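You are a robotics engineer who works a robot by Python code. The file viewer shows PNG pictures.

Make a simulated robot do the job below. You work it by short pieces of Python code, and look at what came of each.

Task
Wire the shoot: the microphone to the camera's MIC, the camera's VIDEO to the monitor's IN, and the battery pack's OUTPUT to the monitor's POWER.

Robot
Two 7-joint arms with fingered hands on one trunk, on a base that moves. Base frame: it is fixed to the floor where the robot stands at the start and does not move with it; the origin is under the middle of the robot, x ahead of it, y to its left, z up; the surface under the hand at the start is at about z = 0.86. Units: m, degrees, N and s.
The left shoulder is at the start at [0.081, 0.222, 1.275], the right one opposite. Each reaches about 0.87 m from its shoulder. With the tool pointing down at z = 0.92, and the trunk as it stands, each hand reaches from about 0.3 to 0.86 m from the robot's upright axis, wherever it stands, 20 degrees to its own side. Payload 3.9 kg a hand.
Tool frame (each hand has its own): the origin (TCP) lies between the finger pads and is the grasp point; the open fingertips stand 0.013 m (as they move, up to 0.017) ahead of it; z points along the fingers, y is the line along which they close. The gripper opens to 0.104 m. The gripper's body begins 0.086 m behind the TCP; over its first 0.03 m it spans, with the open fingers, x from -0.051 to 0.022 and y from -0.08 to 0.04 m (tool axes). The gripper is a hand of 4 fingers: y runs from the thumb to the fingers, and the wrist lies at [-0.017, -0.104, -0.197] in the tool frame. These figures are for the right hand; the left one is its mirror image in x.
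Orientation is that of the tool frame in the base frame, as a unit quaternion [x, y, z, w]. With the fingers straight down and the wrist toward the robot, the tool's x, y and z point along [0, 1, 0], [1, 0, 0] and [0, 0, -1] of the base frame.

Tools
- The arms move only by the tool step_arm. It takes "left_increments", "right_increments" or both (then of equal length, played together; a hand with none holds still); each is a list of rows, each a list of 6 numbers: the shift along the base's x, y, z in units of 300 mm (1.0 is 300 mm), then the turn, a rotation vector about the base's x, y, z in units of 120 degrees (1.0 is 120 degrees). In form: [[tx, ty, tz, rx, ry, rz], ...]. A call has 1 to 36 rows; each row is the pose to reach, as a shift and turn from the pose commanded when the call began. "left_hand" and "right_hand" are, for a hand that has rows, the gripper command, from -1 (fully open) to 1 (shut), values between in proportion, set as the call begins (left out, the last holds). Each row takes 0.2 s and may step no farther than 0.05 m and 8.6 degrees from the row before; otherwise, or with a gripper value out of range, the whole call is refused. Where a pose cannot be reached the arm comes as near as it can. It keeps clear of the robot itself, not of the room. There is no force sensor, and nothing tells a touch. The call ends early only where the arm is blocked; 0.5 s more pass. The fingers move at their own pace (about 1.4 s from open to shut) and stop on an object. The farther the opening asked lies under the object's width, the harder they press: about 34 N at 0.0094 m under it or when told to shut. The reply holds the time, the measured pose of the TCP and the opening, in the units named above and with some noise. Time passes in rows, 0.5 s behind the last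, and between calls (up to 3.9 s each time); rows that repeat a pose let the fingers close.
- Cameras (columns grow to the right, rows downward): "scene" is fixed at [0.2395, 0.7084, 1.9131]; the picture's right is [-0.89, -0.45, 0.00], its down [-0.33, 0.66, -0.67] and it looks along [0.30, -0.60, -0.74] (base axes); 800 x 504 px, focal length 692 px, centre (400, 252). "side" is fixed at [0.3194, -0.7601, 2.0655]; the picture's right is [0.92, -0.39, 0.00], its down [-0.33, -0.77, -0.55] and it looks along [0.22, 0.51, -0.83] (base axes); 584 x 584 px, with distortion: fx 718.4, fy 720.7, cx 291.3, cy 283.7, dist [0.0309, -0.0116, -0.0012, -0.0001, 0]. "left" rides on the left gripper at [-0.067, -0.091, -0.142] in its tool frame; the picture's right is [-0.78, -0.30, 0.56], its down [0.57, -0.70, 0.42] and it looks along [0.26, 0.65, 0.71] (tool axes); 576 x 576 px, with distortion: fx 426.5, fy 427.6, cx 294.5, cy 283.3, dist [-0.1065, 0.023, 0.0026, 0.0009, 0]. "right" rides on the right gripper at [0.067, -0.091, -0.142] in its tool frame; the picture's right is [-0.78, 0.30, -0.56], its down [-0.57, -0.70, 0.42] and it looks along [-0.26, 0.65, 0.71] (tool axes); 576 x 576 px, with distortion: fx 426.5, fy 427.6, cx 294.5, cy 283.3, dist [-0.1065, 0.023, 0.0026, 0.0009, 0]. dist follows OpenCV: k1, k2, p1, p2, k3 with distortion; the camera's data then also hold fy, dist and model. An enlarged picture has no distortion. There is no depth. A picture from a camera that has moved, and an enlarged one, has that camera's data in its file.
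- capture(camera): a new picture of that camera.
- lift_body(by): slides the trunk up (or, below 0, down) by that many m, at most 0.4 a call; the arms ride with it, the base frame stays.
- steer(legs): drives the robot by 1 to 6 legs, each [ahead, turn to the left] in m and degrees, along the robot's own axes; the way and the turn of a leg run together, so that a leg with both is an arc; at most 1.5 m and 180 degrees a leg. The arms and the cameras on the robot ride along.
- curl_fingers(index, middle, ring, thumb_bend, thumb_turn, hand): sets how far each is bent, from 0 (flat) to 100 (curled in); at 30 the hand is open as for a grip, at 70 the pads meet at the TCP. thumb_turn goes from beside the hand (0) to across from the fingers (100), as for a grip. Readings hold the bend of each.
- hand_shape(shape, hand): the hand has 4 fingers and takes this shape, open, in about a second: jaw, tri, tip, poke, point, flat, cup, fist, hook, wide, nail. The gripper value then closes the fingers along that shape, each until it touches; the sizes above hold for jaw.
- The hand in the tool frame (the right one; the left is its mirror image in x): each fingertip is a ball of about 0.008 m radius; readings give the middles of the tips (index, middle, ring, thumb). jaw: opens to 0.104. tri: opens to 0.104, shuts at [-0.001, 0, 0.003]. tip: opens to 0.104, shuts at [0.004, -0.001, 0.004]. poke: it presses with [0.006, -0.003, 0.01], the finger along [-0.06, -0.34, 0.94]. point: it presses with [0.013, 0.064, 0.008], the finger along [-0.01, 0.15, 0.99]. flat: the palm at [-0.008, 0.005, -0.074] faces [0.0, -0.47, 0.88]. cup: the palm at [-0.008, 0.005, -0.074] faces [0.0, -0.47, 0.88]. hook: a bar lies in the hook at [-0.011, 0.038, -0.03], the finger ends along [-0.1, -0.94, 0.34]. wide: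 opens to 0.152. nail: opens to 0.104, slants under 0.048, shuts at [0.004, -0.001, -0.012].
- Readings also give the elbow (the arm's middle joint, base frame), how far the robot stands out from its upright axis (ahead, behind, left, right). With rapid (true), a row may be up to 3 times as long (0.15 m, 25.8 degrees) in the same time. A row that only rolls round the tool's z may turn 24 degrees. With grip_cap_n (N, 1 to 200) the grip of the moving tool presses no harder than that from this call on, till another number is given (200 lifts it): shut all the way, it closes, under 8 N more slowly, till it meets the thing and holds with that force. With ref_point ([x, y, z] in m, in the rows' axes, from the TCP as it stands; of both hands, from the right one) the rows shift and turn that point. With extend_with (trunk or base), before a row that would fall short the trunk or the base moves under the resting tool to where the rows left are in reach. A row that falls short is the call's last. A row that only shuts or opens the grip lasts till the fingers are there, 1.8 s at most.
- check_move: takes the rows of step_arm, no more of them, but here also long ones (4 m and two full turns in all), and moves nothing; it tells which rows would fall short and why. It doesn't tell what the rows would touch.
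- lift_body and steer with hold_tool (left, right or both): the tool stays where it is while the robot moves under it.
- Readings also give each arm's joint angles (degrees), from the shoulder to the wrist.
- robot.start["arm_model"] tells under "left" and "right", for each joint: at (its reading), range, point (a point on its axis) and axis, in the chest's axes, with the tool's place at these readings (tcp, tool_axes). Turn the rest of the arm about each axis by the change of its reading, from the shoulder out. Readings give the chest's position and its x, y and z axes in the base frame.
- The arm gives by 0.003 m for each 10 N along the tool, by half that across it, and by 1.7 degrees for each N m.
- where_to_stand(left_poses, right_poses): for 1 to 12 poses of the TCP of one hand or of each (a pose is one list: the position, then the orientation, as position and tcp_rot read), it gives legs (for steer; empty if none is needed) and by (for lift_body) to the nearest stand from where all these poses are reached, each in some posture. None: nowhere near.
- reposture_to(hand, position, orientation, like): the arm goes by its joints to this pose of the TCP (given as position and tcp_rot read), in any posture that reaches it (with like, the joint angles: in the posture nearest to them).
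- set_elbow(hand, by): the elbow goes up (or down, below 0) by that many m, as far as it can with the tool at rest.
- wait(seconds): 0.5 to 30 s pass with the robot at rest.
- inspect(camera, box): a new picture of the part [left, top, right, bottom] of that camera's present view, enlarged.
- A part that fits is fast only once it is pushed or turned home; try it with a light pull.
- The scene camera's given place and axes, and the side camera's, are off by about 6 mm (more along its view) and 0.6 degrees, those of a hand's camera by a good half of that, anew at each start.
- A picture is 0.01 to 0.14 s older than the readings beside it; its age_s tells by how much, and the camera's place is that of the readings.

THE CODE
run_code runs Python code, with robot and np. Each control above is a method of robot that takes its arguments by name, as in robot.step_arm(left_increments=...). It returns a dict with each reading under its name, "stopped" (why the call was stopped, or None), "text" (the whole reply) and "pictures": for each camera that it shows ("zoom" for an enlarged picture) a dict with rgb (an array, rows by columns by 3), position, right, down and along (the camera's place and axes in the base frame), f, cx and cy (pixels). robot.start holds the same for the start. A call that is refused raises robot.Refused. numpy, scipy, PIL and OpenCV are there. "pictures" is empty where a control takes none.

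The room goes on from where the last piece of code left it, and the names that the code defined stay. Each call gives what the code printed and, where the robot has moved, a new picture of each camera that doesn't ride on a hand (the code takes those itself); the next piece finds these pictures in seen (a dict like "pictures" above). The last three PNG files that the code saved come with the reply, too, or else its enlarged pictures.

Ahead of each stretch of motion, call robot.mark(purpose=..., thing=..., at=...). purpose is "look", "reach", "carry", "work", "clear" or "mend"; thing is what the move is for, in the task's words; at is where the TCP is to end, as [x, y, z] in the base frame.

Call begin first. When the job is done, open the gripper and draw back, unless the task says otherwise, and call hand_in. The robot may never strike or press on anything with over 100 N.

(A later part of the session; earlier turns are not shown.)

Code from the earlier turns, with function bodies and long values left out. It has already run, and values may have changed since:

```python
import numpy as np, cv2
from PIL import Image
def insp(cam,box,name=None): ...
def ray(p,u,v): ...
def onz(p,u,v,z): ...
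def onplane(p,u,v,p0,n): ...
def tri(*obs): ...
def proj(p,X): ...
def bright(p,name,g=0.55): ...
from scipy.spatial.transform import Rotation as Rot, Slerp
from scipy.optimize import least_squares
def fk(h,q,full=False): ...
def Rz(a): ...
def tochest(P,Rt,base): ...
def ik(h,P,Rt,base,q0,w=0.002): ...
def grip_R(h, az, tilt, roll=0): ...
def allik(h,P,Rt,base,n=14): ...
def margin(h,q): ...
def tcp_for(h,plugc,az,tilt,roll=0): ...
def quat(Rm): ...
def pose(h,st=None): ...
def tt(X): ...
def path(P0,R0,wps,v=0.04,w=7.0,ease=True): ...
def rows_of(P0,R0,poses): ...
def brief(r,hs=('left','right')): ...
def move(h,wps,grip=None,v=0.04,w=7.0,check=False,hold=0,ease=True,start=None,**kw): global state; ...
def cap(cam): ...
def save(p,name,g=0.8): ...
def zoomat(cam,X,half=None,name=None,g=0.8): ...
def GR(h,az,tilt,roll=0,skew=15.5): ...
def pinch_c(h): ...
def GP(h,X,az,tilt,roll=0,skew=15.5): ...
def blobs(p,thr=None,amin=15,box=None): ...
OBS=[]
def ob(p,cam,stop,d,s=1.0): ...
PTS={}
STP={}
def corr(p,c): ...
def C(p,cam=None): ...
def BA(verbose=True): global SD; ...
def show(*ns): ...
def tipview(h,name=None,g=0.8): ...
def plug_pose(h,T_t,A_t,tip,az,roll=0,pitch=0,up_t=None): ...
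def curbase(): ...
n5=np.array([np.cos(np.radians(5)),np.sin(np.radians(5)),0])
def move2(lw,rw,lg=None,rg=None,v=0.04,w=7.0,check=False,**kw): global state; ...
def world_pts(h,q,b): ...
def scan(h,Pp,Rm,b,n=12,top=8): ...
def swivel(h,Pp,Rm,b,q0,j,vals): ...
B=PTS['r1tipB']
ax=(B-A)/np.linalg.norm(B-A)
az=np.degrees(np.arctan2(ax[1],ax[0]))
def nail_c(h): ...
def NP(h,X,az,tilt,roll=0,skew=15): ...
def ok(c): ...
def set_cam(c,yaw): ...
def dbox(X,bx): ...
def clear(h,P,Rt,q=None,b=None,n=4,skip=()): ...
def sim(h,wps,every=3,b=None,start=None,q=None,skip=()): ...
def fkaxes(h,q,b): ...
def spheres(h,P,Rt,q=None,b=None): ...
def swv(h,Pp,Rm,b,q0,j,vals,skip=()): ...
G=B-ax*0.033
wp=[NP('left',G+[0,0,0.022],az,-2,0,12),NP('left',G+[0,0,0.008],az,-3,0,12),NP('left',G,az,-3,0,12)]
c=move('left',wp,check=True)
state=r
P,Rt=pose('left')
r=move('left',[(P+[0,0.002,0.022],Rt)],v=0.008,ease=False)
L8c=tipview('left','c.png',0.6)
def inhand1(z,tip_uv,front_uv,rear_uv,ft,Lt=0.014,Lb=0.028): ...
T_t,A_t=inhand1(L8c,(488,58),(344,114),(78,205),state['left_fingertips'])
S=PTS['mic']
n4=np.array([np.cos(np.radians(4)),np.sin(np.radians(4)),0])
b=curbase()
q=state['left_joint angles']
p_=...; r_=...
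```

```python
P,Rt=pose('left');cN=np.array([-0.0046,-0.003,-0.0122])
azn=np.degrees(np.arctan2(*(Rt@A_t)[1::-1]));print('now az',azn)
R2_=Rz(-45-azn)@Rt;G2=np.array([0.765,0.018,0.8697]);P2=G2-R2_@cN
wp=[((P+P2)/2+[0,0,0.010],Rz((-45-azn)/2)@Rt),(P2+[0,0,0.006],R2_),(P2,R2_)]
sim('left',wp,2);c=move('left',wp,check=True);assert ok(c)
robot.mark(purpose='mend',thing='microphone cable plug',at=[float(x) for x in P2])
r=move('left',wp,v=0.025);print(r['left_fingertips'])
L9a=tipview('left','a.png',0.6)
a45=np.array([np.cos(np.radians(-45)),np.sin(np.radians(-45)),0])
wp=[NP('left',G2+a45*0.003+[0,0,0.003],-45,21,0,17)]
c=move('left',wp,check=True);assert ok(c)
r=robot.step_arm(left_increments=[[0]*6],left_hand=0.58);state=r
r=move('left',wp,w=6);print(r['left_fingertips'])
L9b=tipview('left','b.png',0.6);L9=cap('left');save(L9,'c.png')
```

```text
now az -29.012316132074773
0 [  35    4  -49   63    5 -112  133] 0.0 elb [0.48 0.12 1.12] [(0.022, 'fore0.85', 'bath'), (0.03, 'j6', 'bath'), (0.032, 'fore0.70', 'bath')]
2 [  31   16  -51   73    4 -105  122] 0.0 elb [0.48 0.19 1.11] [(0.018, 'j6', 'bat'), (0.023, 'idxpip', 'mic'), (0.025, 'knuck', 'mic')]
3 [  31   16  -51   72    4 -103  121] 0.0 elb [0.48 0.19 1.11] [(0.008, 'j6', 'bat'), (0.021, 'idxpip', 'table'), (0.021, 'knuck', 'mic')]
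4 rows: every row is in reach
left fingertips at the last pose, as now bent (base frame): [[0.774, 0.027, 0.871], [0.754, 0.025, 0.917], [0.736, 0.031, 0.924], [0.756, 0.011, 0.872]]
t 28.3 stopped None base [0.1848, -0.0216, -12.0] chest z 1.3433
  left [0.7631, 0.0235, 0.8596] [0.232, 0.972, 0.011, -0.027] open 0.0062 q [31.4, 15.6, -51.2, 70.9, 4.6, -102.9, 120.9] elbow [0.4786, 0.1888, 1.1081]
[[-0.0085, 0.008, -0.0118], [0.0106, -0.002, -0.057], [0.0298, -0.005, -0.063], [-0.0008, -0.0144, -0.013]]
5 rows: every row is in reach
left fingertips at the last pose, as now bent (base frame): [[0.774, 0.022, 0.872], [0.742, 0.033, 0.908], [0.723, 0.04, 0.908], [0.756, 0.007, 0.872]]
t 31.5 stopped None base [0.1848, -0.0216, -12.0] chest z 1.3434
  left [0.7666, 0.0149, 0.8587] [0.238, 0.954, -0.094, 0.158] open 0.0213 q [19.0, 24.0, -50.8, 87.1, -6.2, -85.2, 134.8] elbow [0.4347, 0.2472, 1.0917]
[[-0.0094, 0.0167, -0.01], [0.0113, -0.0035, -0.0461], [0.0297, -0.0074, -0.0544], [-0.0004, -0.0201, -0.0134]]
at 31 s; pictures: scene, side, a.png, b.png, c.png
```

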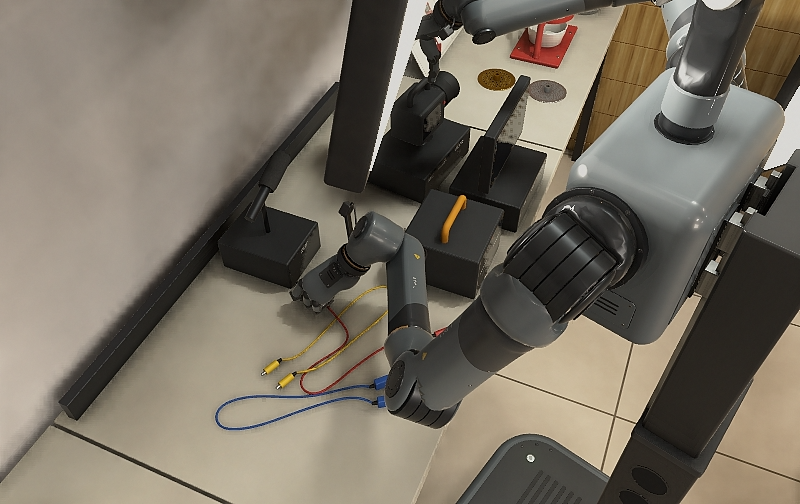

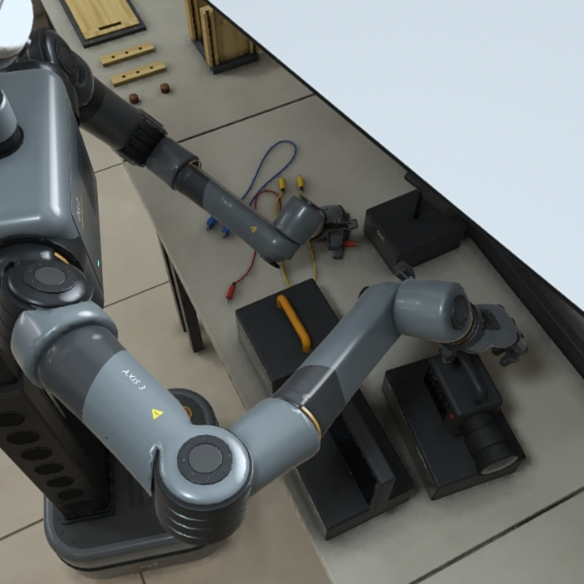

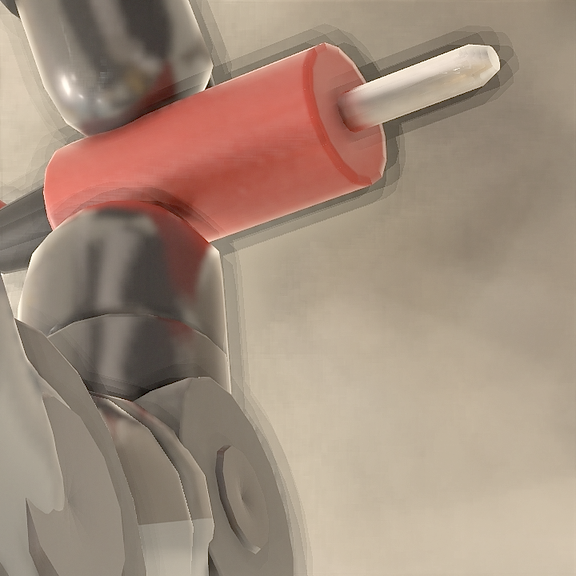

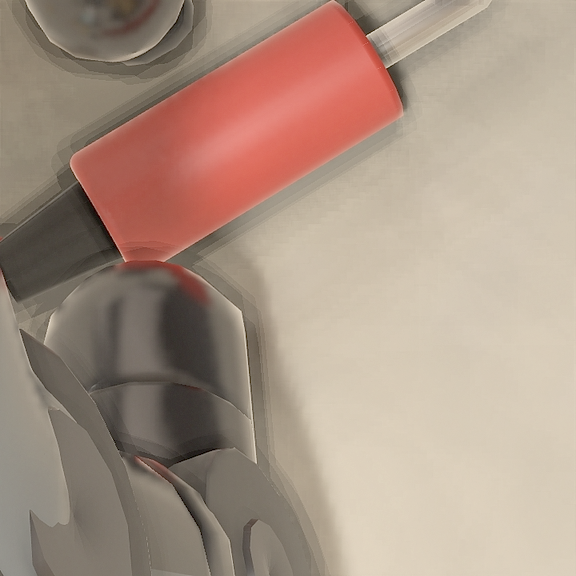

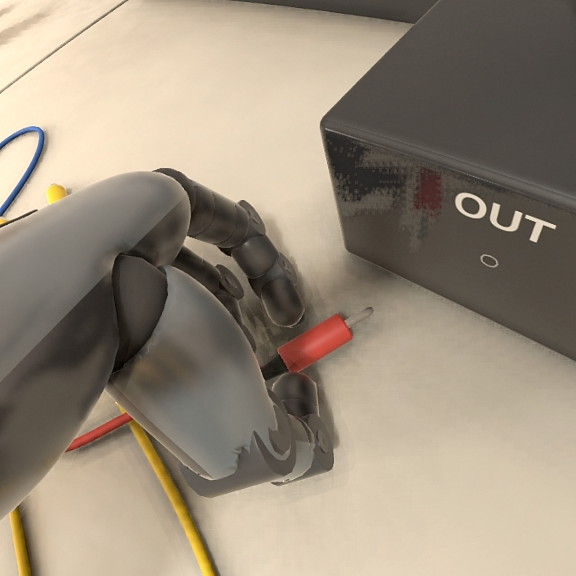

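```python
def tipview(h,name=None,g=0.7):
    box=[256,285,400,429] if h=='left' else [189,285,333,429]
    z=insp(h,box);z['cam']=h;z['pose']=pose(h);z['ft']=state[h+'_fingertips']
    if name: bright(z,name,g)
    return z
L9t=tipview('left','a.png');D9=zoomat('side',[0.79,0.0,0.88],name='b.png');L9m=zoomat('left',PTS['mic'],name='c.png');print(blobs(L9m,130),blobs(D9,150,10))
```

```text
[(np.float64(280.7), np.float64(2.4), 262, 65, 6), (np.float64(465.8), np.float64(38.6), 7140, 190, 78), (np.float64(355.2), np.float64(248.4), 2120, 108, 76), (np.float64(176.9), np.float64(501.9), 1566, 342, 160)] [(np.float64(11.4), np.float64(55.8), 57, 10, 9), (np.float64(424.8), np.float64(233.4), 138, 15, 27), (np.float64(440.3), np.float64(256.0), 120, 14, 28), (np.float64(454.6), np.float64(272.1), 90, 13, 26), (np.float64(275.3), np.float64(368.0), 43, 9, 12), (np.float64(124.9), np.float64(383.8), 15, 7, 3), (np.float64(324.2), np.float64(400.3), 35, 9, 10), (np.float64(323.8), np.float64(414.2), 15, 5, 6), (np.float64(20.8), np.float64(466.9), 3331, 43, 92), (np.float64(571.6), np.float64(477.9), 68, 28, 28), (np.float64(422.2), np.float64(562.8), 1876, 69, 51), (np.float64(580.1), np.float64(540.2), 90, 10, 15)]
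at 31 s; pictures: a.png, b.png, c.png
```

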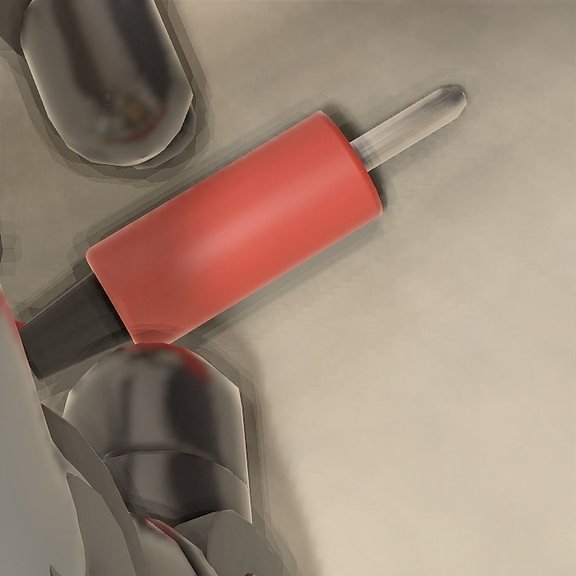

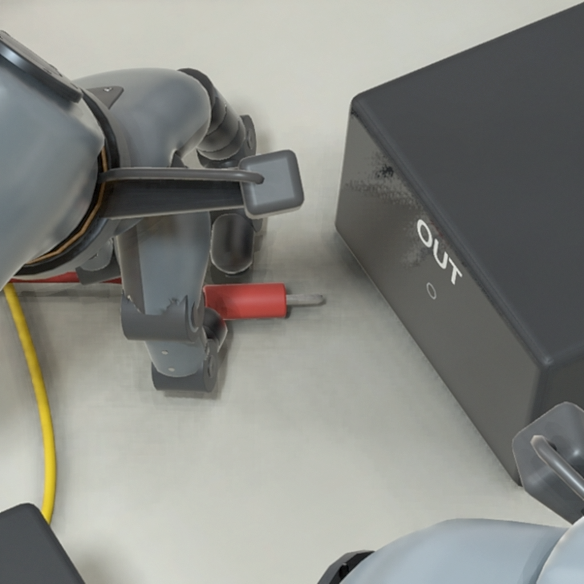

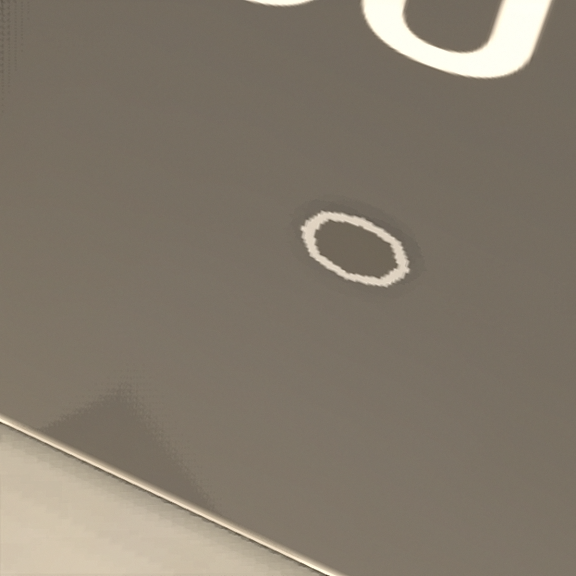

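```python
print('pred',proj(C(L9m),PTS['mic']),proj(C(D9),PTS['mic']))
ob(L9m,'left','L9',{'mic':(355.2,248.4)},1.5)
ob(D9,'side','D',{'mO':(424.8,233.4),'mU':(440.3,256),'mT':(454.6,272.1),'mic':(431.7,291),'r1tipC':(326,299.5)})
ob(L9t,'left','L9',{'r1tipC':(462,94)},2)
BA();show('mic','r1tipC','r1tipB','r2tip');print({k:np.round(np.r_[v[:3]*1e3,np.degrees(v[3:])],2).tolist() for k,v in STP.items()})
B=PTS['r1tipC'];q_=C(L9t);F=onz(q_,353,163,B[2]);Rr=onz(q_,110,297,B[2]);E=onz(q_,28,352,B[2])
print(F,Rr,np.linalg.norm(B-F),np.linalg.norm(F-Rr),np.linalg.norm(Rr-E));ax=(B-Rr)/np.linalg.norm(B-Rr);az=np.degrees(np.arctan2(ax[1],ax[0]));print(az)
G=B-ax*0.033;G[2]=0.869;b=curbase();q=state['left_joint angles']
for sk in(17,25):
    p_,r_=NP('left',G,az,21,0,sk);qq,e=ik('left',p_,r_,b,q);print(sk,np.round(qq),round(e,4),clear('left',p_,r_,qq,b))
```

```text
pred [318.4706 276.329 ] [431.2275 290.8435]
left [-2.   3.8  1.4] [0.58 0.17 0.28] sd [0.4 0.4 0.6]
right [-0.5 -0.2  0.7] [-0.01  0.01  0.01] sd [2.1 2.1 2.6]
scene [-0.3  0.8 -9.6] [ 0.26 -0.01  0.18] sd [4.4 4.5 2.5]
side [ 1.   0.7 -2.5] [ 0.03 -0.16 -0.06] sd [4.4 4.4 2.7]
rms 0.7926493504479402 worst [('L3', 'tipL3', [-0.5, -5.8]), ('D', 'r1tipB', [-3.1, -0.4]), ('L4b', 'r2rear', [1.7, -0.1]), ('S', 'r2rear', [0.0, 1.5])]
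mic [ 0.8224 -0.0314  0.902 ] sd mm [0.4 0.2 0.5]
r1tipC [0.8028 0.0035 0.864 ] sd mm [0.9 0.9 2.2]
r1tipB [ 0.7608 -0.075   0.8676] sd mm [0.3 0.3 0.6]
r2tip [ 0.4858 -0.0304  0.867 ] sd mm [0.3 0.3 0.8]
{'L0': [0.0, 0.03, 0.01, -0.01, -0.0, 0.0], 'L1': [-0.21, -0.34, 0.73, -0.04, -0.0, -0.02], 'L2': [0.07, -0.05, -0.03, 0.01, 0.02, -0.01], 'L3': [-0.3, -0.05, -0.14, 0.02, -0.08, -0.01], 'R0': [-0.02, -0.01, 0.03, -0.0, 0.0, 0.0], 'L4a': [-0.01, 0.09, -0.01, -0.01, -0.0, 0.0], 'L4b': [0.26, 0.02, 0.08, -0.01, 0.05, 0.01], 'L6': [0.01, 0.15, -0.06, -0.02, 0.0, 0.01], 'L7': [0.2, -0.09, -0.01, 0.01, 0.03, -0.01], 'L9': [-0.19, 0.14, 0.11, -0.01, -0.02, 0.01]}
[0.7901 0.0078 0.864 ] [0.7636 0.019  0.864 ] 0.013466500261678942 0.028774173966410924 0.010032320845731017
-21.57690581342019
17 [ 23.  14. -47.  75.  -6. -97. 150.] 0.0 [(-0.005, 'j6', 'bat'), (0.001, 'ringpip', 'table'), (0.017, 'idxpip', 'table'), (0.022, 'j6', 'bath')]
25 [ 24.  11. -44.  73.  -4. -99. 154.] 0.0 [(0.001, 'ringpip', 'table'), (0.003, 'j6', 'bat'), (0.015, 'idxpip', 'table'), (0.03, 'j6', 'bath')]
at 31 s; pictures: none, as the robot has not moved
```

```python
OBS[:]=[o if o[3]!='tipL3' else o[:6]+(12,) for o in OBS]
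BA();show('mic','r1tipC','r1tipB','r2tip')
B=PTS['r1tipB'][2];zP=0.8672;q_=C(L9t);B=onz(q_,462,94,zP);Rr=onz(q_,110,297,zP);ax=(B-Rr)/np.linalg.norm(B-Rr);az=np.degrees(np.arctan2(ax[1],ax[0]));print(B,az,np.linalg.norm(B-Rr))
G=B-ax*0.0325;G[2]=0.869
P,Rt=pose('left');print('now',clear('left',P,Rt,q,b))
for a_ in(-40,-32,-22,-14):
    p_,r_=NP('left',G,a_,20,0,17);qq,e=ik('left',p_,r_,b,q);print(a_,np.round(qq),round(e,4),clear('left',p_,r_,qq,b))
W=world_pts('left',q,b);J=W[5]+0.068*fkaxes('left',q,b)[5]
z=zoomat('scene',J,half=80,name='a.png',g=0.6);im=np.array(Image.open('a.png'))
for k,(X,r_) in spheres('left',P,Rt,q,b).items():
    u=proj(C(z),X);rp=r_*z['f']/((X-z['position'])@z['along']);cv2.circle(im,(int(u[0]),int(u[1])),int(rp),(255,0,0),1)
Image.fromarray(im).save('a.png')
```

```text
left [-1.5  4.3  1.9] [0.61 0.14 0.28] sd [0.5 0.4 0.6]
right [-0.3  0.1  0.9] [-0.03  0.02  0.01] sd [2.1 2.1 2.6]
scene [ -0.1   0.8 -11.2] [ 0.25 -0.01  0.18] sd [4.4 4.5 2.7]
side [ 1.1  1.  -4.5] [ 0.01 -0.16 -0.04] sd [4.4 4.4 3. ]
rms 0.608796949427783 worst [('D', 'r1tipB', [-3.0, -0.7]), ('L3', 'tipL3', [-0.7, -2.3]), ('L4b', 'r2rear', [1.6, -0.1]), ('S', 'r2rear', [0.1, 1.5])]
mic [ 0.8228 -0.0318  0.9012] sd mm [0.5 0.3 0.6]
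r1tipC [0.8032 0.0032 0.863 ] sd mm [0.9 0.9 2.2]
r1tipB [ 0.7611 -0.0754  0.8668] sd mm [0.4 0.3 0.7]
r2tip [ 0.4855 -0.0307  0.8663] sd mm [0.3 0.4 0.9]
[0.8016 0.0016 0.8672] -21.636857272773746 0.04137477343027487
now [(0.004, 'ringpip', 'table'), (0.02, 'idxpip', 'table'), (0.027, 'idxpip', 'mic'), (0.027, 'j6', 'bat')]
-40 [ 21.  21. -50.  83.  -6. -88. 137.] 0.0 [(0.002, 'ringpip', 'table'), (0.014, 'j6', 'bat'), (0.017, 'idxpip', 'table'), (0.026, 'idxpip', 'mic')]
-32 [ 22.  18. -49.  79.  -6. -92. 143.] 0.0 [(0.002, 'ringpip', 'table'), (0.003, 'j6', 'bat'), (0.017, 'idxpip', 'table'), (0.025, 'j6', 'bath')]
-22 [ 24.  13. -47.  74.  -6. -97. 149.] 0.0 [(-0.004, 'j6', 'bat'), (0.002, 'ringpip', 'table'), (0.017, 'idxpip', 'table'), (0.021, 'j6', 'bath')]
-14 [  26.   10.  -45.   70.   -5. -100.  155.] 0.0 [(-0.003, 'j6', 'bat'), (0.002, 'ringpip', 'table'), (0.017, 'idxpip', 'table'), (0.024, 'fore0.85', 'bat')]
at 31 s; pictures: a.png
```

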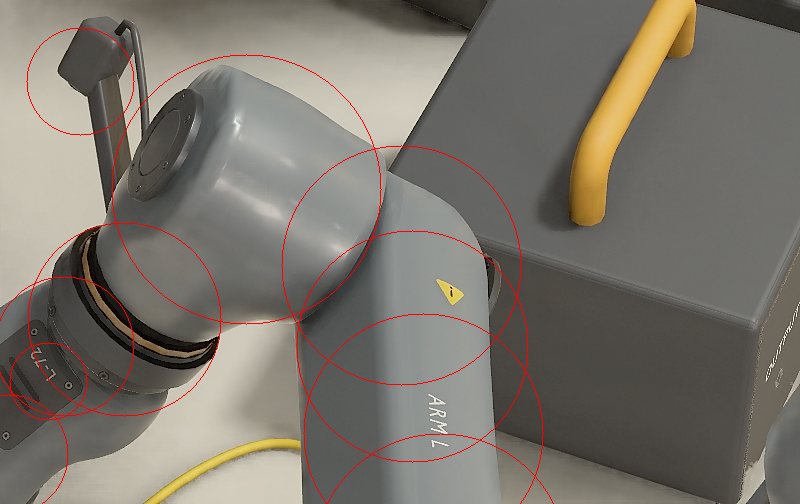

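```python
zP=0.8665;B=onz(q_,462,94,zP);G=B-ax*0.033;G[2]=0.868
wp=[NP('left',G+[0,0,0.003],-32,20,0,17),NP('left',G,-29,20,0,17)]
c=move('left',wp,check=True);assert ok(c);print(wp[-1][0])
robot.mark(purpose='mend',thing='microphone cable plug',at=[float(x) for x in wp[-1][0]])
r=move('left',wp,v=0.006,w=6);print(r['left_fingertips'])
La=tipview('left','a.png')
r=robot.step_arm(left_increments=[[0]*6],left_hand=1,grip_cap_n=6);state=r;brief(r,('left',));print(r['left_fingertips'])
Lb_=tipview('left','b.png')
P,Rt=pose('left')
r=move('left',[(P+[-0.004,-0.002,0.024],Rt)],v=0.008,ease=False);print(r['left_fingertips'])
L10=tipview('left','c.png');D10=zoomat('side',[0.79,0.0,0.89])
```

```text
4 rows: every row is in reach
left fingertips at the last pose, as now bent (base frame): [[0.78, 0.031, 0.867], [0.746, 0.02, 0.895], [0.725, 0.022, 0.897], [0.763, -0.003, 0.869]]
[0.7714 0.0138 0.8545]
t 32.6 stopped None base [0.1848, -0.0216, -12.0] chest z 1.3424
  left [0.772, 0.0137, 0.8552] [0.101, 0.979, -0.066, 0.162] open 0.0218 q [22.4, 15.4, -47.5, 77.5, -6.8, -94.0, 144.2] elbow [0.4404, 0.2, 1.0876]
[[-0.0084, 0.0162, -0.0118], [0.0113, -0.0035, -0.0461], [0.0297, -0.0074, -0.0544], [-0.0004, -0.0201, -0.0134]]
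t 33.8 stopped None base [0.1848, -0.0216, -12.0] chest z 1.3423
  left [0.7716, 0.0141, 0.855] [0.103, 0.98, -0.066, 0.16] open 0.0092 q [22.4, 15.4, -47.6, 77.5, -6.8, -94.0, 144.1] elbow [0.4404, 0.2, 1.0876]
[[-0.0081, 0.0094, -0.0125], [0.0112, -0.0038, -0.049], [0.0305, -0.007, -0.0567], [-0.0009, -0.0155, -0.0136]]
t 35.1 stopped None base [0.1848, -0.0216, -12.0] chest z 1.3425
  left [0.7669, 0.0125, 0.8785] [0.103, 0.979, -0.066, 0.16] open 0.0067 q [22.3, 16.7, -47.3, 82.7, -6.1, -98.0, 143.3] elbow [0.4416, 0.2071, 1.0903]
[[-0.0077, 0.0088, -0.0128], [0.0111, -0.0046, -0.0535], [0.0301, -0.0068, -0.0601], [0.0001, -0.0153, -0.0136]]
at 35 s; pictures: scene, side, a.png, b.png, c.png
```

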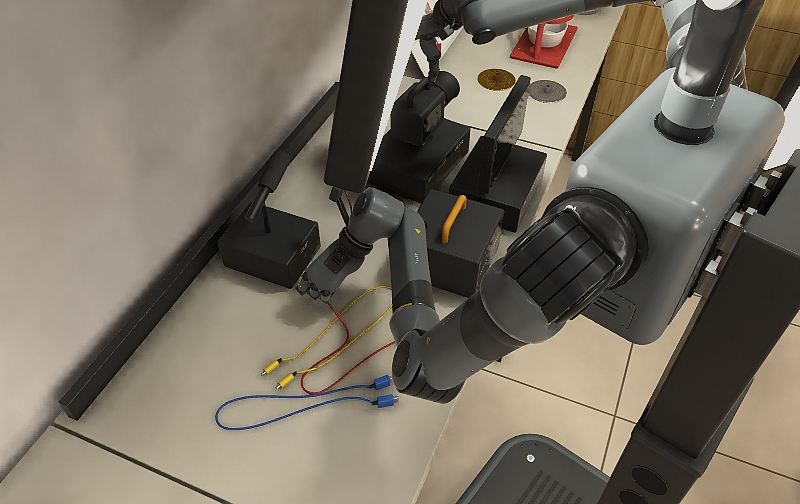

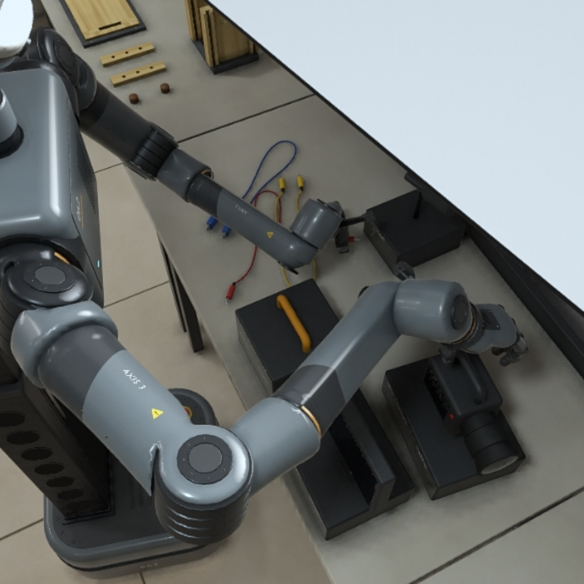

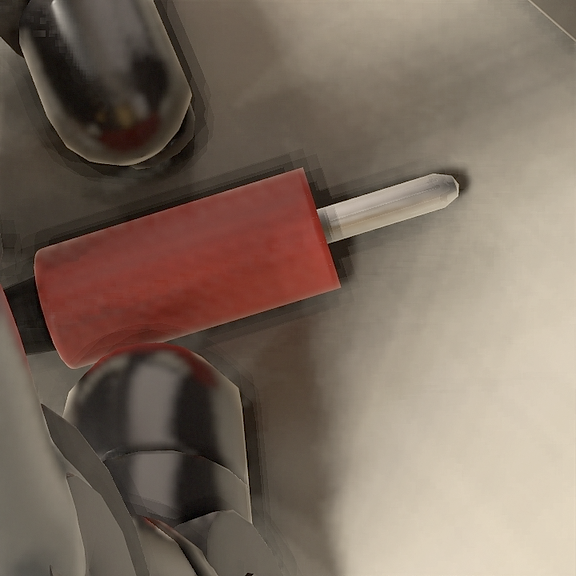

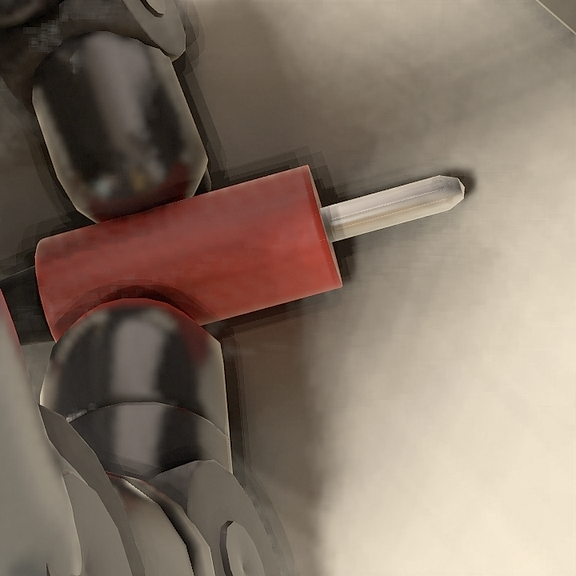

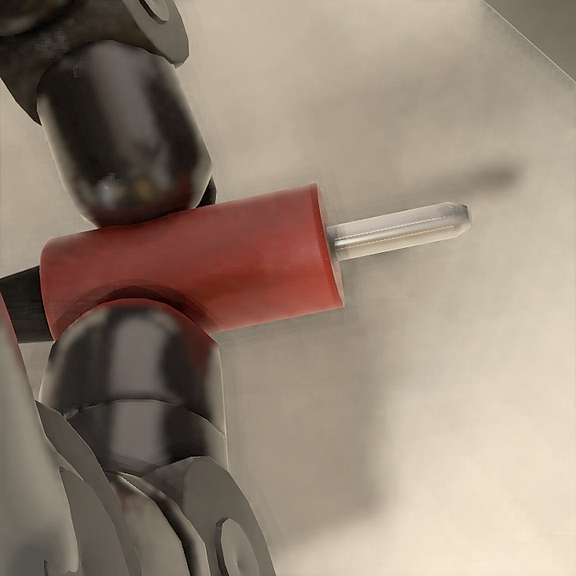

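```python
T_t,A_t=inhand1(L10,(470,216),(332,245),(48,303),state['left_fingertips'])
S=PTS['mic']
wp=[plug_pose('left',T_t,A_t,S-n4*0.018+[0,0.014,-0.004],-10,-17),plug_pose('left',T_t,A_t,S-n4*0.014,4,-38)]
sim('left',wp,2);c=move('left',wp,check=True)
c2=move('left',wp+[plug_pose('left',T_t,A_t,S+n4*0.016,4,-38)],check=True)
if ok(c) and ok(c2):
    robot.mark(purpose='carry',thing='microphone cable plug',at=[float(x) for x in wp[-1][0]])
    r=move('left',wp,v=0.02,w=7);print(r['left_fingertips'])
    L11=tipview('left','a.png');D11=zoomat('side',S-n4*0.015,name='b.png');L11f=cap('left');save(L11f,'c.png')
```

```text
tip [-0.0325 -0.0088  0.0029] axis [-0.8812 -0.1694  0.4413] skew 10.9 tilt 26.2 pinch behind tip 0.0333 res [ 0.4  0.1 -1.2 -0.1  0.  -0.4 -0.2  1.1  0.   2.1]
0 [ 22  16 -46  83  -6 -97 145] 0.0 elb [0.44 0.21 1.09] [(0.024, 'j6', 'bat'), (0.024, 'j6', 'bath'), (0.025, 'ringpip', 'table')]
2 [ 20  14 -41  85  -3 -95 151] 0.0 elb [0.43 0.2  1.08] [(0.021, 'ringpip', 'table'), (0.034, 'idxpip', 'table'), (0.036, 'idxpip', 'mic')]
4 [ 18  11 -36  86   0 -92 156] 0.0 elb [0.42 0.19 1.08] [(0.018, 'ringpip', 'table'), (0.028, 'idxpip', 'table'), (0.039, 'idxpip', 'mic')]
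6 [ 16   9 -31  88   3 -88 160] 0.0 elb [0.41 0.18 1.07] [(0.017, 'ringpip', 'table'), (0.021, 'idxpip', 'table'), (0.044, 'idxpip', 'mic')]
8 [ 14   7 -28  89   4 -85 163] 0.0 elb [0.4  0.18 1.07] [(0.016, 'ringpip', 'table'), (0.017, 'idxpip', 'table'), (0.045, 'thumb', 'mic')]
9 rows: every row is in reach
left fingertips at the last pose, as now bent (base frame): [[0.777, -0.025, 0.895], [0.744, -0.02, 0.927], [0.725, -0.026, 0.93], [0.775, -0.044, 0.91]]
9 rows: every row is in reach
left fingertips at the last pose, as now bent (base frame): [[0.807, -0.023, 0.895], [0.774, -0.018, 0.927], [0.755, -0.024, 0.93], [0.805, -0.042, 0.91]]
t 37.3 stopped None base [0.1848, -0.0216, -12.0] chest z 1.3426
  left [0.7771, -0.0417, 0.8907] [-0.194, 0.894, -0.354, 0.192] open 0.0067 q [14.3, 6.7, -27.9, 88.8, 4.1, -85.1, 162.4] elbow [0.3992, 0.1792, 1.0692]
[[-0.0077, 0.0088, -0.0128], [0.0111, -0.0046, -0.0535], [0.0301, -0.0068, -0.0601], [0.0001, -0.0153, -0.0136]]
at 37 s; pictures: scene, side, a.png, b.png, c.png
```

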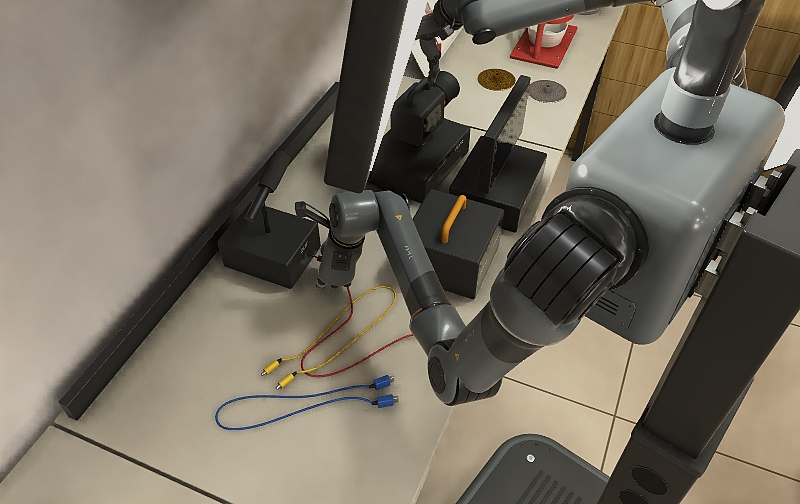

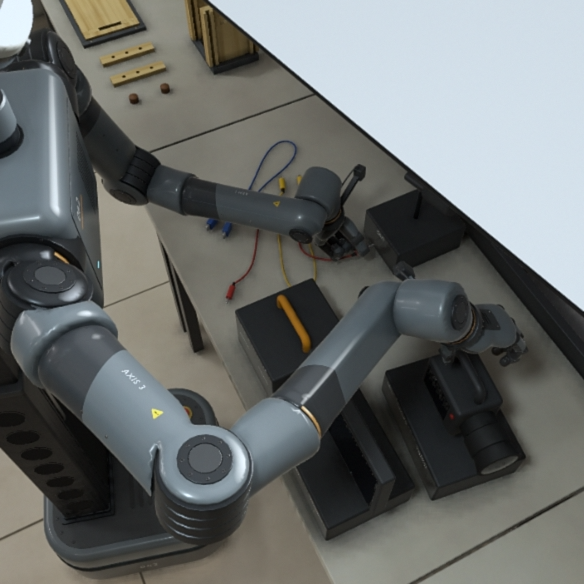

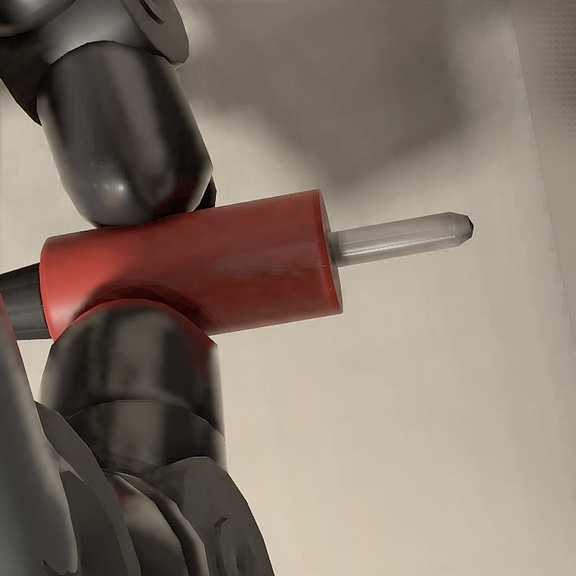

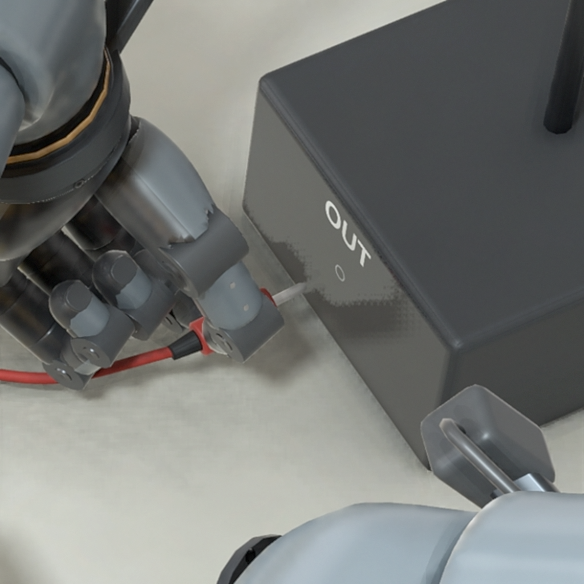

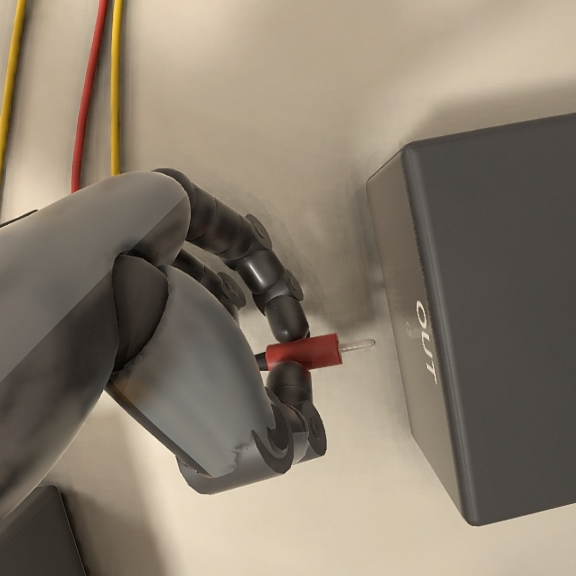

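```python
def crop(p,cx,cy,hw,name,k=None,g=0.8,stretch=True,marks=()):
    """digital enlargement of a picture with a labelled pixel grid on its edges"""
    im=p['rgb'];H,W=im.shape[:2];x0=int(max(0,min(cx-hw,W-2*hw)));y0=int(max(0,min(cy-hw,H-2*hw)));c=im[y0:y0+2*hw,x0:x0+2*hw].astype(float)
    if stretch: lo,hi=np.percentile(c,[0.5,99.5]);c=np.clip((c-lo)/(hi-lo),0,1)*255
    c=(255*(c/255)**g).astype(np.uint8);k=k or max(1,int(760/(2*hw)));c=cv2.resize(c,None,fx=k,fy=k,interpolation=cv2.INTER_CUBIC)
    st=10 if hw<=70 else 20 if hw<=150 else 50
    for x in range((x0//st+1)*st,x0+2*hw,st):
        cv2.line(c,((x-x0)*k,0),((x-x0)*k,8),(0,255,255),1);cv2.putText(c,str(x),((x-x0)*k-12,20),0,0.4,(0,255,255),1)
    for y in range((y0//st+1)*st,y0+2*hw,st):
        cv2.line(c,(0,(y-y0)*k),(8,(y-y0)*k),(0,255,255),1);cv2.putText(c,str(y),(10,(y-y0)*k+4),0,0.4,(0,255,255),1)
    for u,v in marks: cv2.drawMarker(c,(int(round((u-x0)*k)),int(round((v-y0)*k))),(0,255,0),cv2.MARKER_CROSS,9,1)
    Image.fromarray(c).save(name);print(name,'origin',x0,y0,'scale',k)
crop(D11,300,290,60,'a.png')
L11m=insp('left',[335,290,431,386]);L11m['cam']='left';L11m['pose']=pose('left');bright(L11m,'b.png',0.8)
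crop(D11,220,330,70,'c.png')
```

```text
a.png origin 240 230 scale 6
c.png origin 150 260 scale 5
at 37 s; pictures: a.png, b.png, c.png
```

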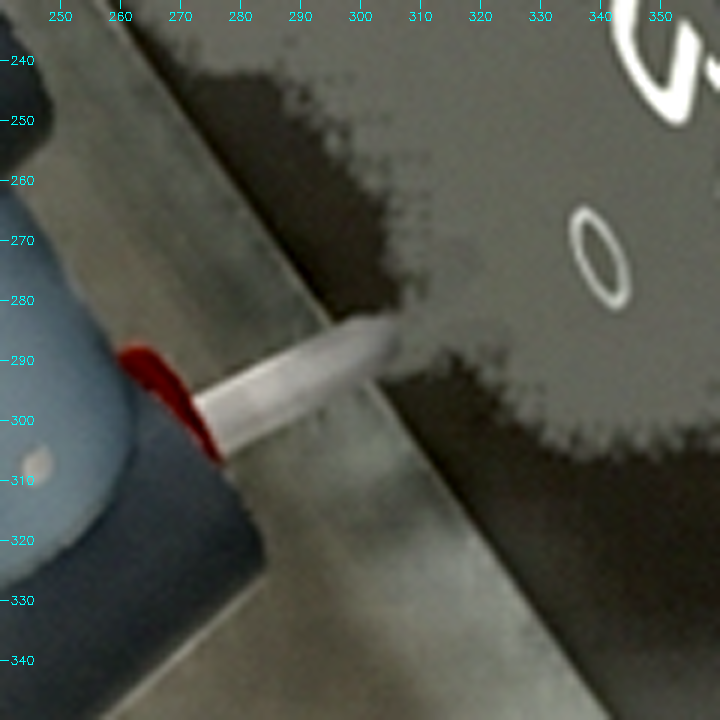

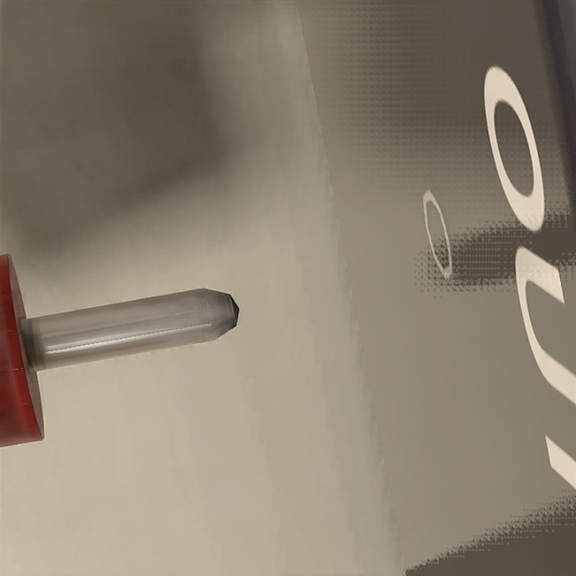

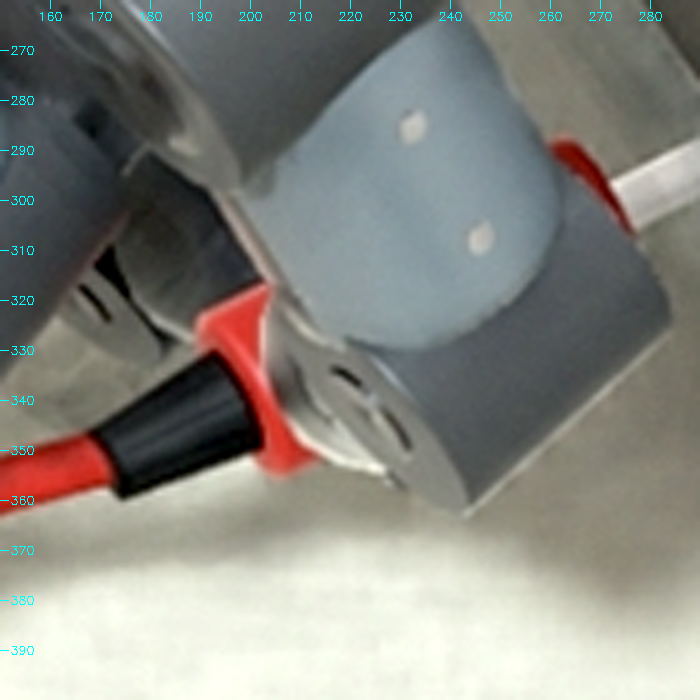

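```python
def rel(obsS,obsT,obsR,n):
    """each: list of (picture,u,v) in the same two views: socket, tip, a point back on the plug's axis"""
    S_,e1=tri(*obsS);T_,e2=tri(*obsT)
    N=[np.cross(ray(*t)[1],ray(*r_)[1]) for t,r_ in zip(obsT,obsR)];a=np.cross(N[0],N[1]);a/=np.linalg.norm(a);a*=np.sign(a@n)
    l=np.cross([0,0,1],n);d=S_-T_
    print('socket',S_,e1,'tip',T_,e2);print('to go mm: along %.2f left %.2f up %.2f'%(d@n*1e3,d@l*1e3,d[2]*1e3),' plug az %.1f pitch %.1f'%(np.degrees(np.arctan2(a[1],a[0])),np.degrees(np.arcsin(a[2]))))
    return S_,T_,a
a=C(L11m);bb=C(D11);a2=C(L11)
S_,T_,aw=rel([(a,438,235),(bb,340,273)],[(a2,469,227),(bb,305.5,286.5)],[(a2,48,303),(bb,171,352.5)],n4)
S_,T_,aw=rel([(a,438,235),(bb,340,273)],[(a,235,310),(bb,305.5,286.5)],[(a,27,345),(bb,171,352.5)],n4)
print('BA socket',PTS['mic'],'pred',proj(a,PTS['mic']),proj(bb,PTS['mic']))
P,Rt=pose('left');print('tool tip',Rt.T@(T_-P),T_t);inhand1(L11,(469,227),(332,251),(48,303),state['left_fingertips']);
print('lengths',np.linalg.norm(tri((a,27,345),(bb,274,302))[0]-T_))
```

```text
socket [ 0.8228 -0.0309  0.8997] [0.0004, 0.0004] tip [ 0.8084 -0.0333  0.9028] [0.0004, 0.0004]
to go mm: along 14.62 left 1.36 up -3.10  plug az 3.8 pitch 6.1
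socket [ 0.8228 -0.0309  0.8997] [0.0004, 0.0004] tip [ 0.8085 -0.0333  0.9027] [0.0004, 0.0004]
to go mm: along 14.50 left 1.32 up -3.01  plug az 3.3 pitch 6.9
BA socket [ 0.8228 -0.0318  0.9012] pred [450.8241 252.9752] [340.1117 272.7862]
tool tip [-0.0333 -0.0095  0.0023] [-0.0325 -0.0088  0.0029]
tip [-0.0344 -0.0132 -0.0048] axis [-0.9214 -0.3077  0.2375] skew 18.5 tilt 13.7 pinch behind tip 0.0333 res [ 1.4 -0.4 -3.6  1.2  0.   0.5  0.8  0.4  0.  -0. ]
lengths 0.012948174200703782
at 37 s; pictures: none, as the robot has not moved
```

```python
ob(L11m,'left','L11',{'mic':(438,235)},2);ob(D11,'side','D',{'mic':(340,273)})
BA();show('mic');print({k:np.round(np.r_[v[:3]*1e3,np.degrees(v[3:])],2).tolist() for k,v in STP.items()})
def servo(h,S_,T_,aw,n,gap,gain=1.0,rollvec=None):
    P,Rt=pose(h);k=np.cross(aw,n);ang=np.arcsin(np.linalg.norm(k))*gain
    dR=Rot.from_rotvec(k/np.linalg.norm(k)*ang).as_matrix()
    if rollvec is not None: dR=Rot.from_rotvec(n*np.radians(rollvec)).as_matrix()@dR
    return (S_-n*gap)+dR@(P-T_),dR@Rt
wp=[servo('left',S_,T_,aw,n4,0.003,0.9)]
c=move('left',wp,check=True);sim('left',wp);assert ok(c)
robot.mark(purpose='carry',thing='microphone cable plug',at=[float(x) for x in wp[-1][0]])
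r=move('left',wp,v=0.005,w=3);print(wp[-1][0])
L12=tipview('left');D12=zoomat('side',S-n4*0.015)
L12m=insp('left',[325,290,421,386]);L12m['cam']='left';L12m['pose']=pose('left');bright(L12m,'b.png',0.8);crop(D12,315,280,50,'a.png');crop(D12,250,320,80,'c.png')
```

```text
left [-0.7  5.   3.1] [0.65 0.09 0.24] sd [0.5 0.4 0.5]
right [-0.3  0.5  1.2] [-0.07 -0.    0.02] sd [2.1 2.1 2.6]
scene [ -0.    0.7 -11.4] [ 0.23 -0.01  0.14] sd [4.4 4.5 2.7]
side [ 1.2  1.5 -4.7] [-0.01 -0.16 -0.1 ] sd [4.3 4.4 2.9]
rms 0.6466499463243043 worst [('D', 'r1tipB', [-3.0, -0.7]), ('L3', 'tipL3', [-1.4, -2.8]), ('L11', 'mic', [1.0, 1.7]), ('S', 'r2rear', [0.2, 1.5])]
mic [ 0.8229 -0.0319  0.9   ] sd mm [0.4 0.3 0.6]
{'L0': [0.16, 0.01, -0.09, 0.0, 0.04, 0.01], 'L1': [0.02, -0.02, 0.15, -0.06, 0.0, -0.05], 'L2': [0.08, -0.03, -0.04, 0.0, 0.02, -0.01], 'L3': [-0.32, -0.08, -0.15, 0.03, -0.09, 0.0], 'R0': [-0.01, 0.02, 0.05, -0.0, -0.0, 0.0], 'L4a': [-0.04, 0.07, -0.0, -0.01, -0.01, 0.0], 'L4b': [0.21, -0.01, 0.11, -0.0, 0.04, 0.01], 'L6': [-0.17, -0.22, 0.08, 0.02, -0.02, -0.01], 'L7': [0.2, -0.05, -0.02, 0.01, 0.02, -0.01], 'L9': [-0.15, 0.11, 0.08, -0.01, -0.02, 0.0], 'L11': [0.18, 0.32, -0.07, -0.03, 0.02, 0.01]}
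1 rows: every row is in reach
left fingertips at the last pose, as now bent (base frame): [[0.788, -0.023, 0.895], [0.758, -0.018, 0.931], [0.74, -0.025, 0.936], [0.788, -0.042, 0.911]]
0 [ 19   6 -24  85  10 -90 161] 0.0 elb [0.42 0.17 1.08] [(0.019, 'idxpip', 'table'), (0.022, 'ringpip', 'table'), (0.031, 'thumb', 'mic')]
t 38.4 stopped None base [0.1848, -0.0216, -12.0] chest z 1.3426
  left [0.7889, -0.0382, 0.8907] [-0.22, 0.901, -0.345, 0.145] open 0.0067 q [19.3, 5.6, -24.1, 83.9, 9.6, -90.0, 160.5] elbow [0.4243, 0.1654, 1.0781]
[ 0.7875 -0.04    0.8912]
a.png origin 265 230 scale 7
c.png origin 170 240 scale 4
at 38 s; pictures: scene, side, b.png, a.png, c.png
```

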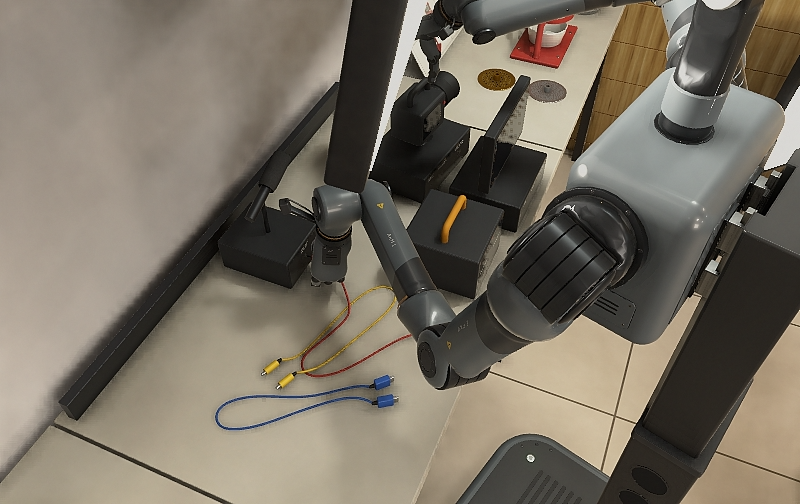

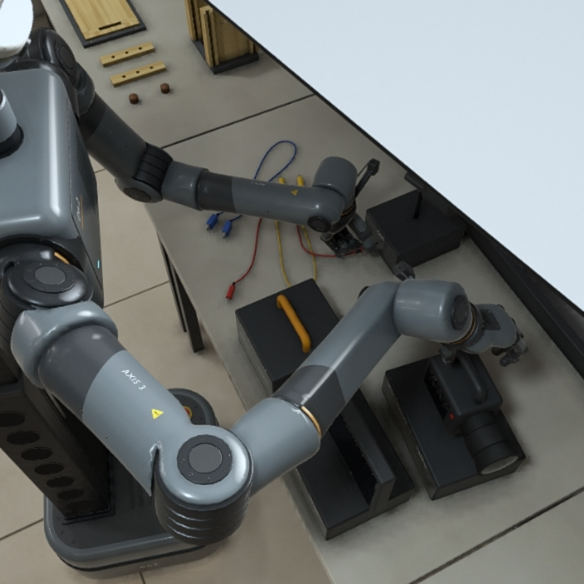

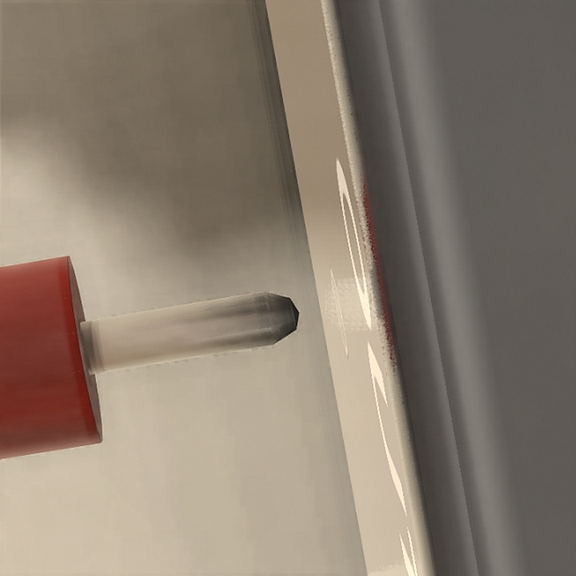

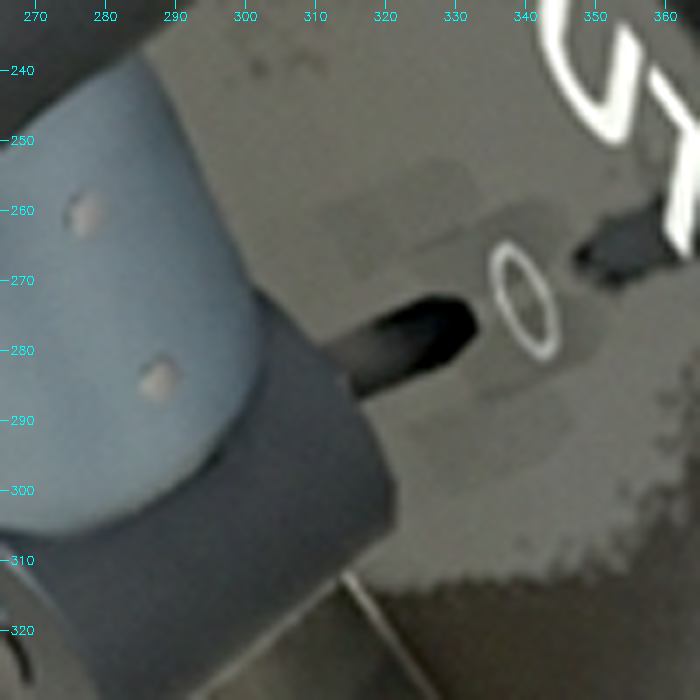

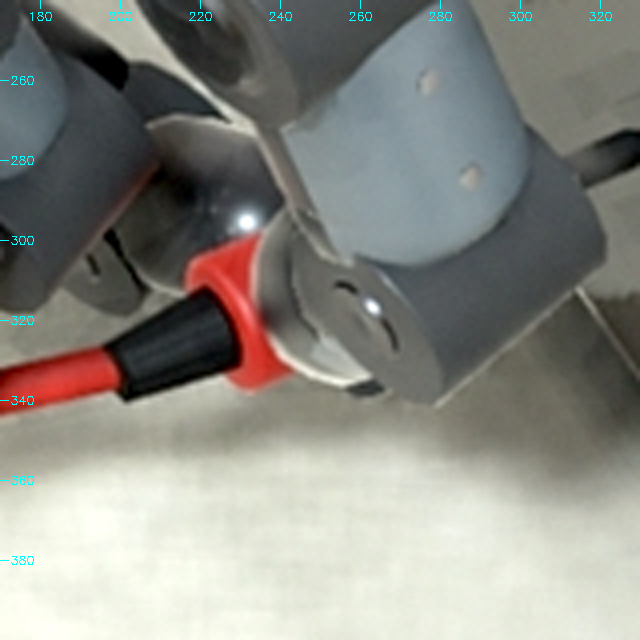

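```python
a=C(L12m);bb=C(D12);a2=C(L12)
S_,T_,aw=rel([(a,339,314),(bb,340,273)],[(a,294,314),(bb,332,275.7)],[(a,88,348),(bb,199.5,333.5)],n4)
crop(L12m,320,314,70,'a.png',marks=[(339,314),(294,314)])
```

```text
socket [ 0.8232 -0.0329  0.901 ] [0.0008, 0.0008] tip [ 0.8204 -0.0326  0.9007] [0.0008, 0.0008]
to go mm: along 2.79 left -0.42 up 0.34  plug az 4.0 pitch 0.9
a.png origin 250 244 scale 5
at 38 s; pictures: a.png
```

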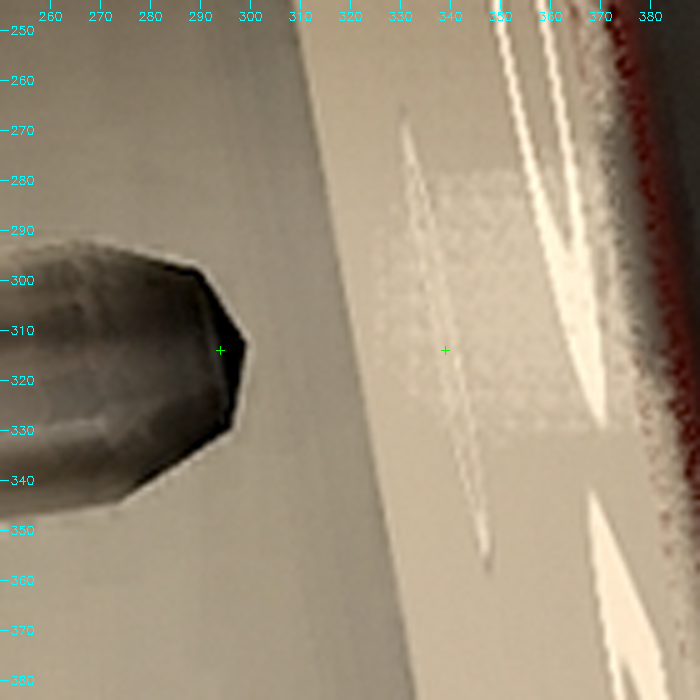

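```python
def shift(h,ds,grip=None,rot=None,**kw):
    global state
    rows=[[float(x) for x in np.r_[np.array(d)/0.3,np.zeros(3) if rot is None else np.array(rot[i])/120]] for i,d in enumerate(ds)]
    a={h+'_increments':rows}
    if grip is not None:a[h+'_hand']=float(grip)
    r=robot.step_arm(**a,**kw);state=r;brief(r,(h,));print('  tips',r[h+'_fingertips'][0],r[h+'_fingertips'][3]);return r
l4=np.cross([0,0,1],n4);off=-0.00035*l4+np.array([0,0,0.0003])
robot.mark(purpose='work',thing='microphone cable plug into the microphone OUT',at=[float(x) for x in pose('left')[0]+n4*0.017])
r=shift('left',[off+n4*d for d in(0.0015,0.004,0.007,0.010)])
L13=tipview('left','a.png');D13=zoomat('side',S-n4*0.015);crop(D13,300,290,100,'b.png');print(blobs(D13,150,10,box=[320,190,380,290]),blobs(D12,150,10,box=[320,190,380,290]))
```

```text
t 39.6 stopped None base [0.1848, -0.0216, -12.0] chest z 1.3426
  left [0.7978, -0.0393, 0.8912] [-0.22, 0.901, -0.345, 0.145] open 0.0067 q [21.0, 5.6, -23.5, 81.7, 10.2, -89.4, 160.0] elbow [0.4306, 0.1642, 1.0826]
  tips [-0.0077, 0.0088, -0.0128] [0.0001, -0.0153, -0.0136]
b.png origin 200 190 scale 3
[(np.float64(352.7), np.float64(243.3), 45, 10, 15), (np.float64(361.6), np.float64(245.9), 12, 6, 10)] [(np.float64(333.0), np.float64(214.6), 127, 14, 27), (np.float64(349.1), np.float64(238.0), 105, 13, 29), (np.float64(363.2), np.float64(253.3), 73, 12, 25)]
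at 40 s; pictures: scene, side, a.png, b.png
```

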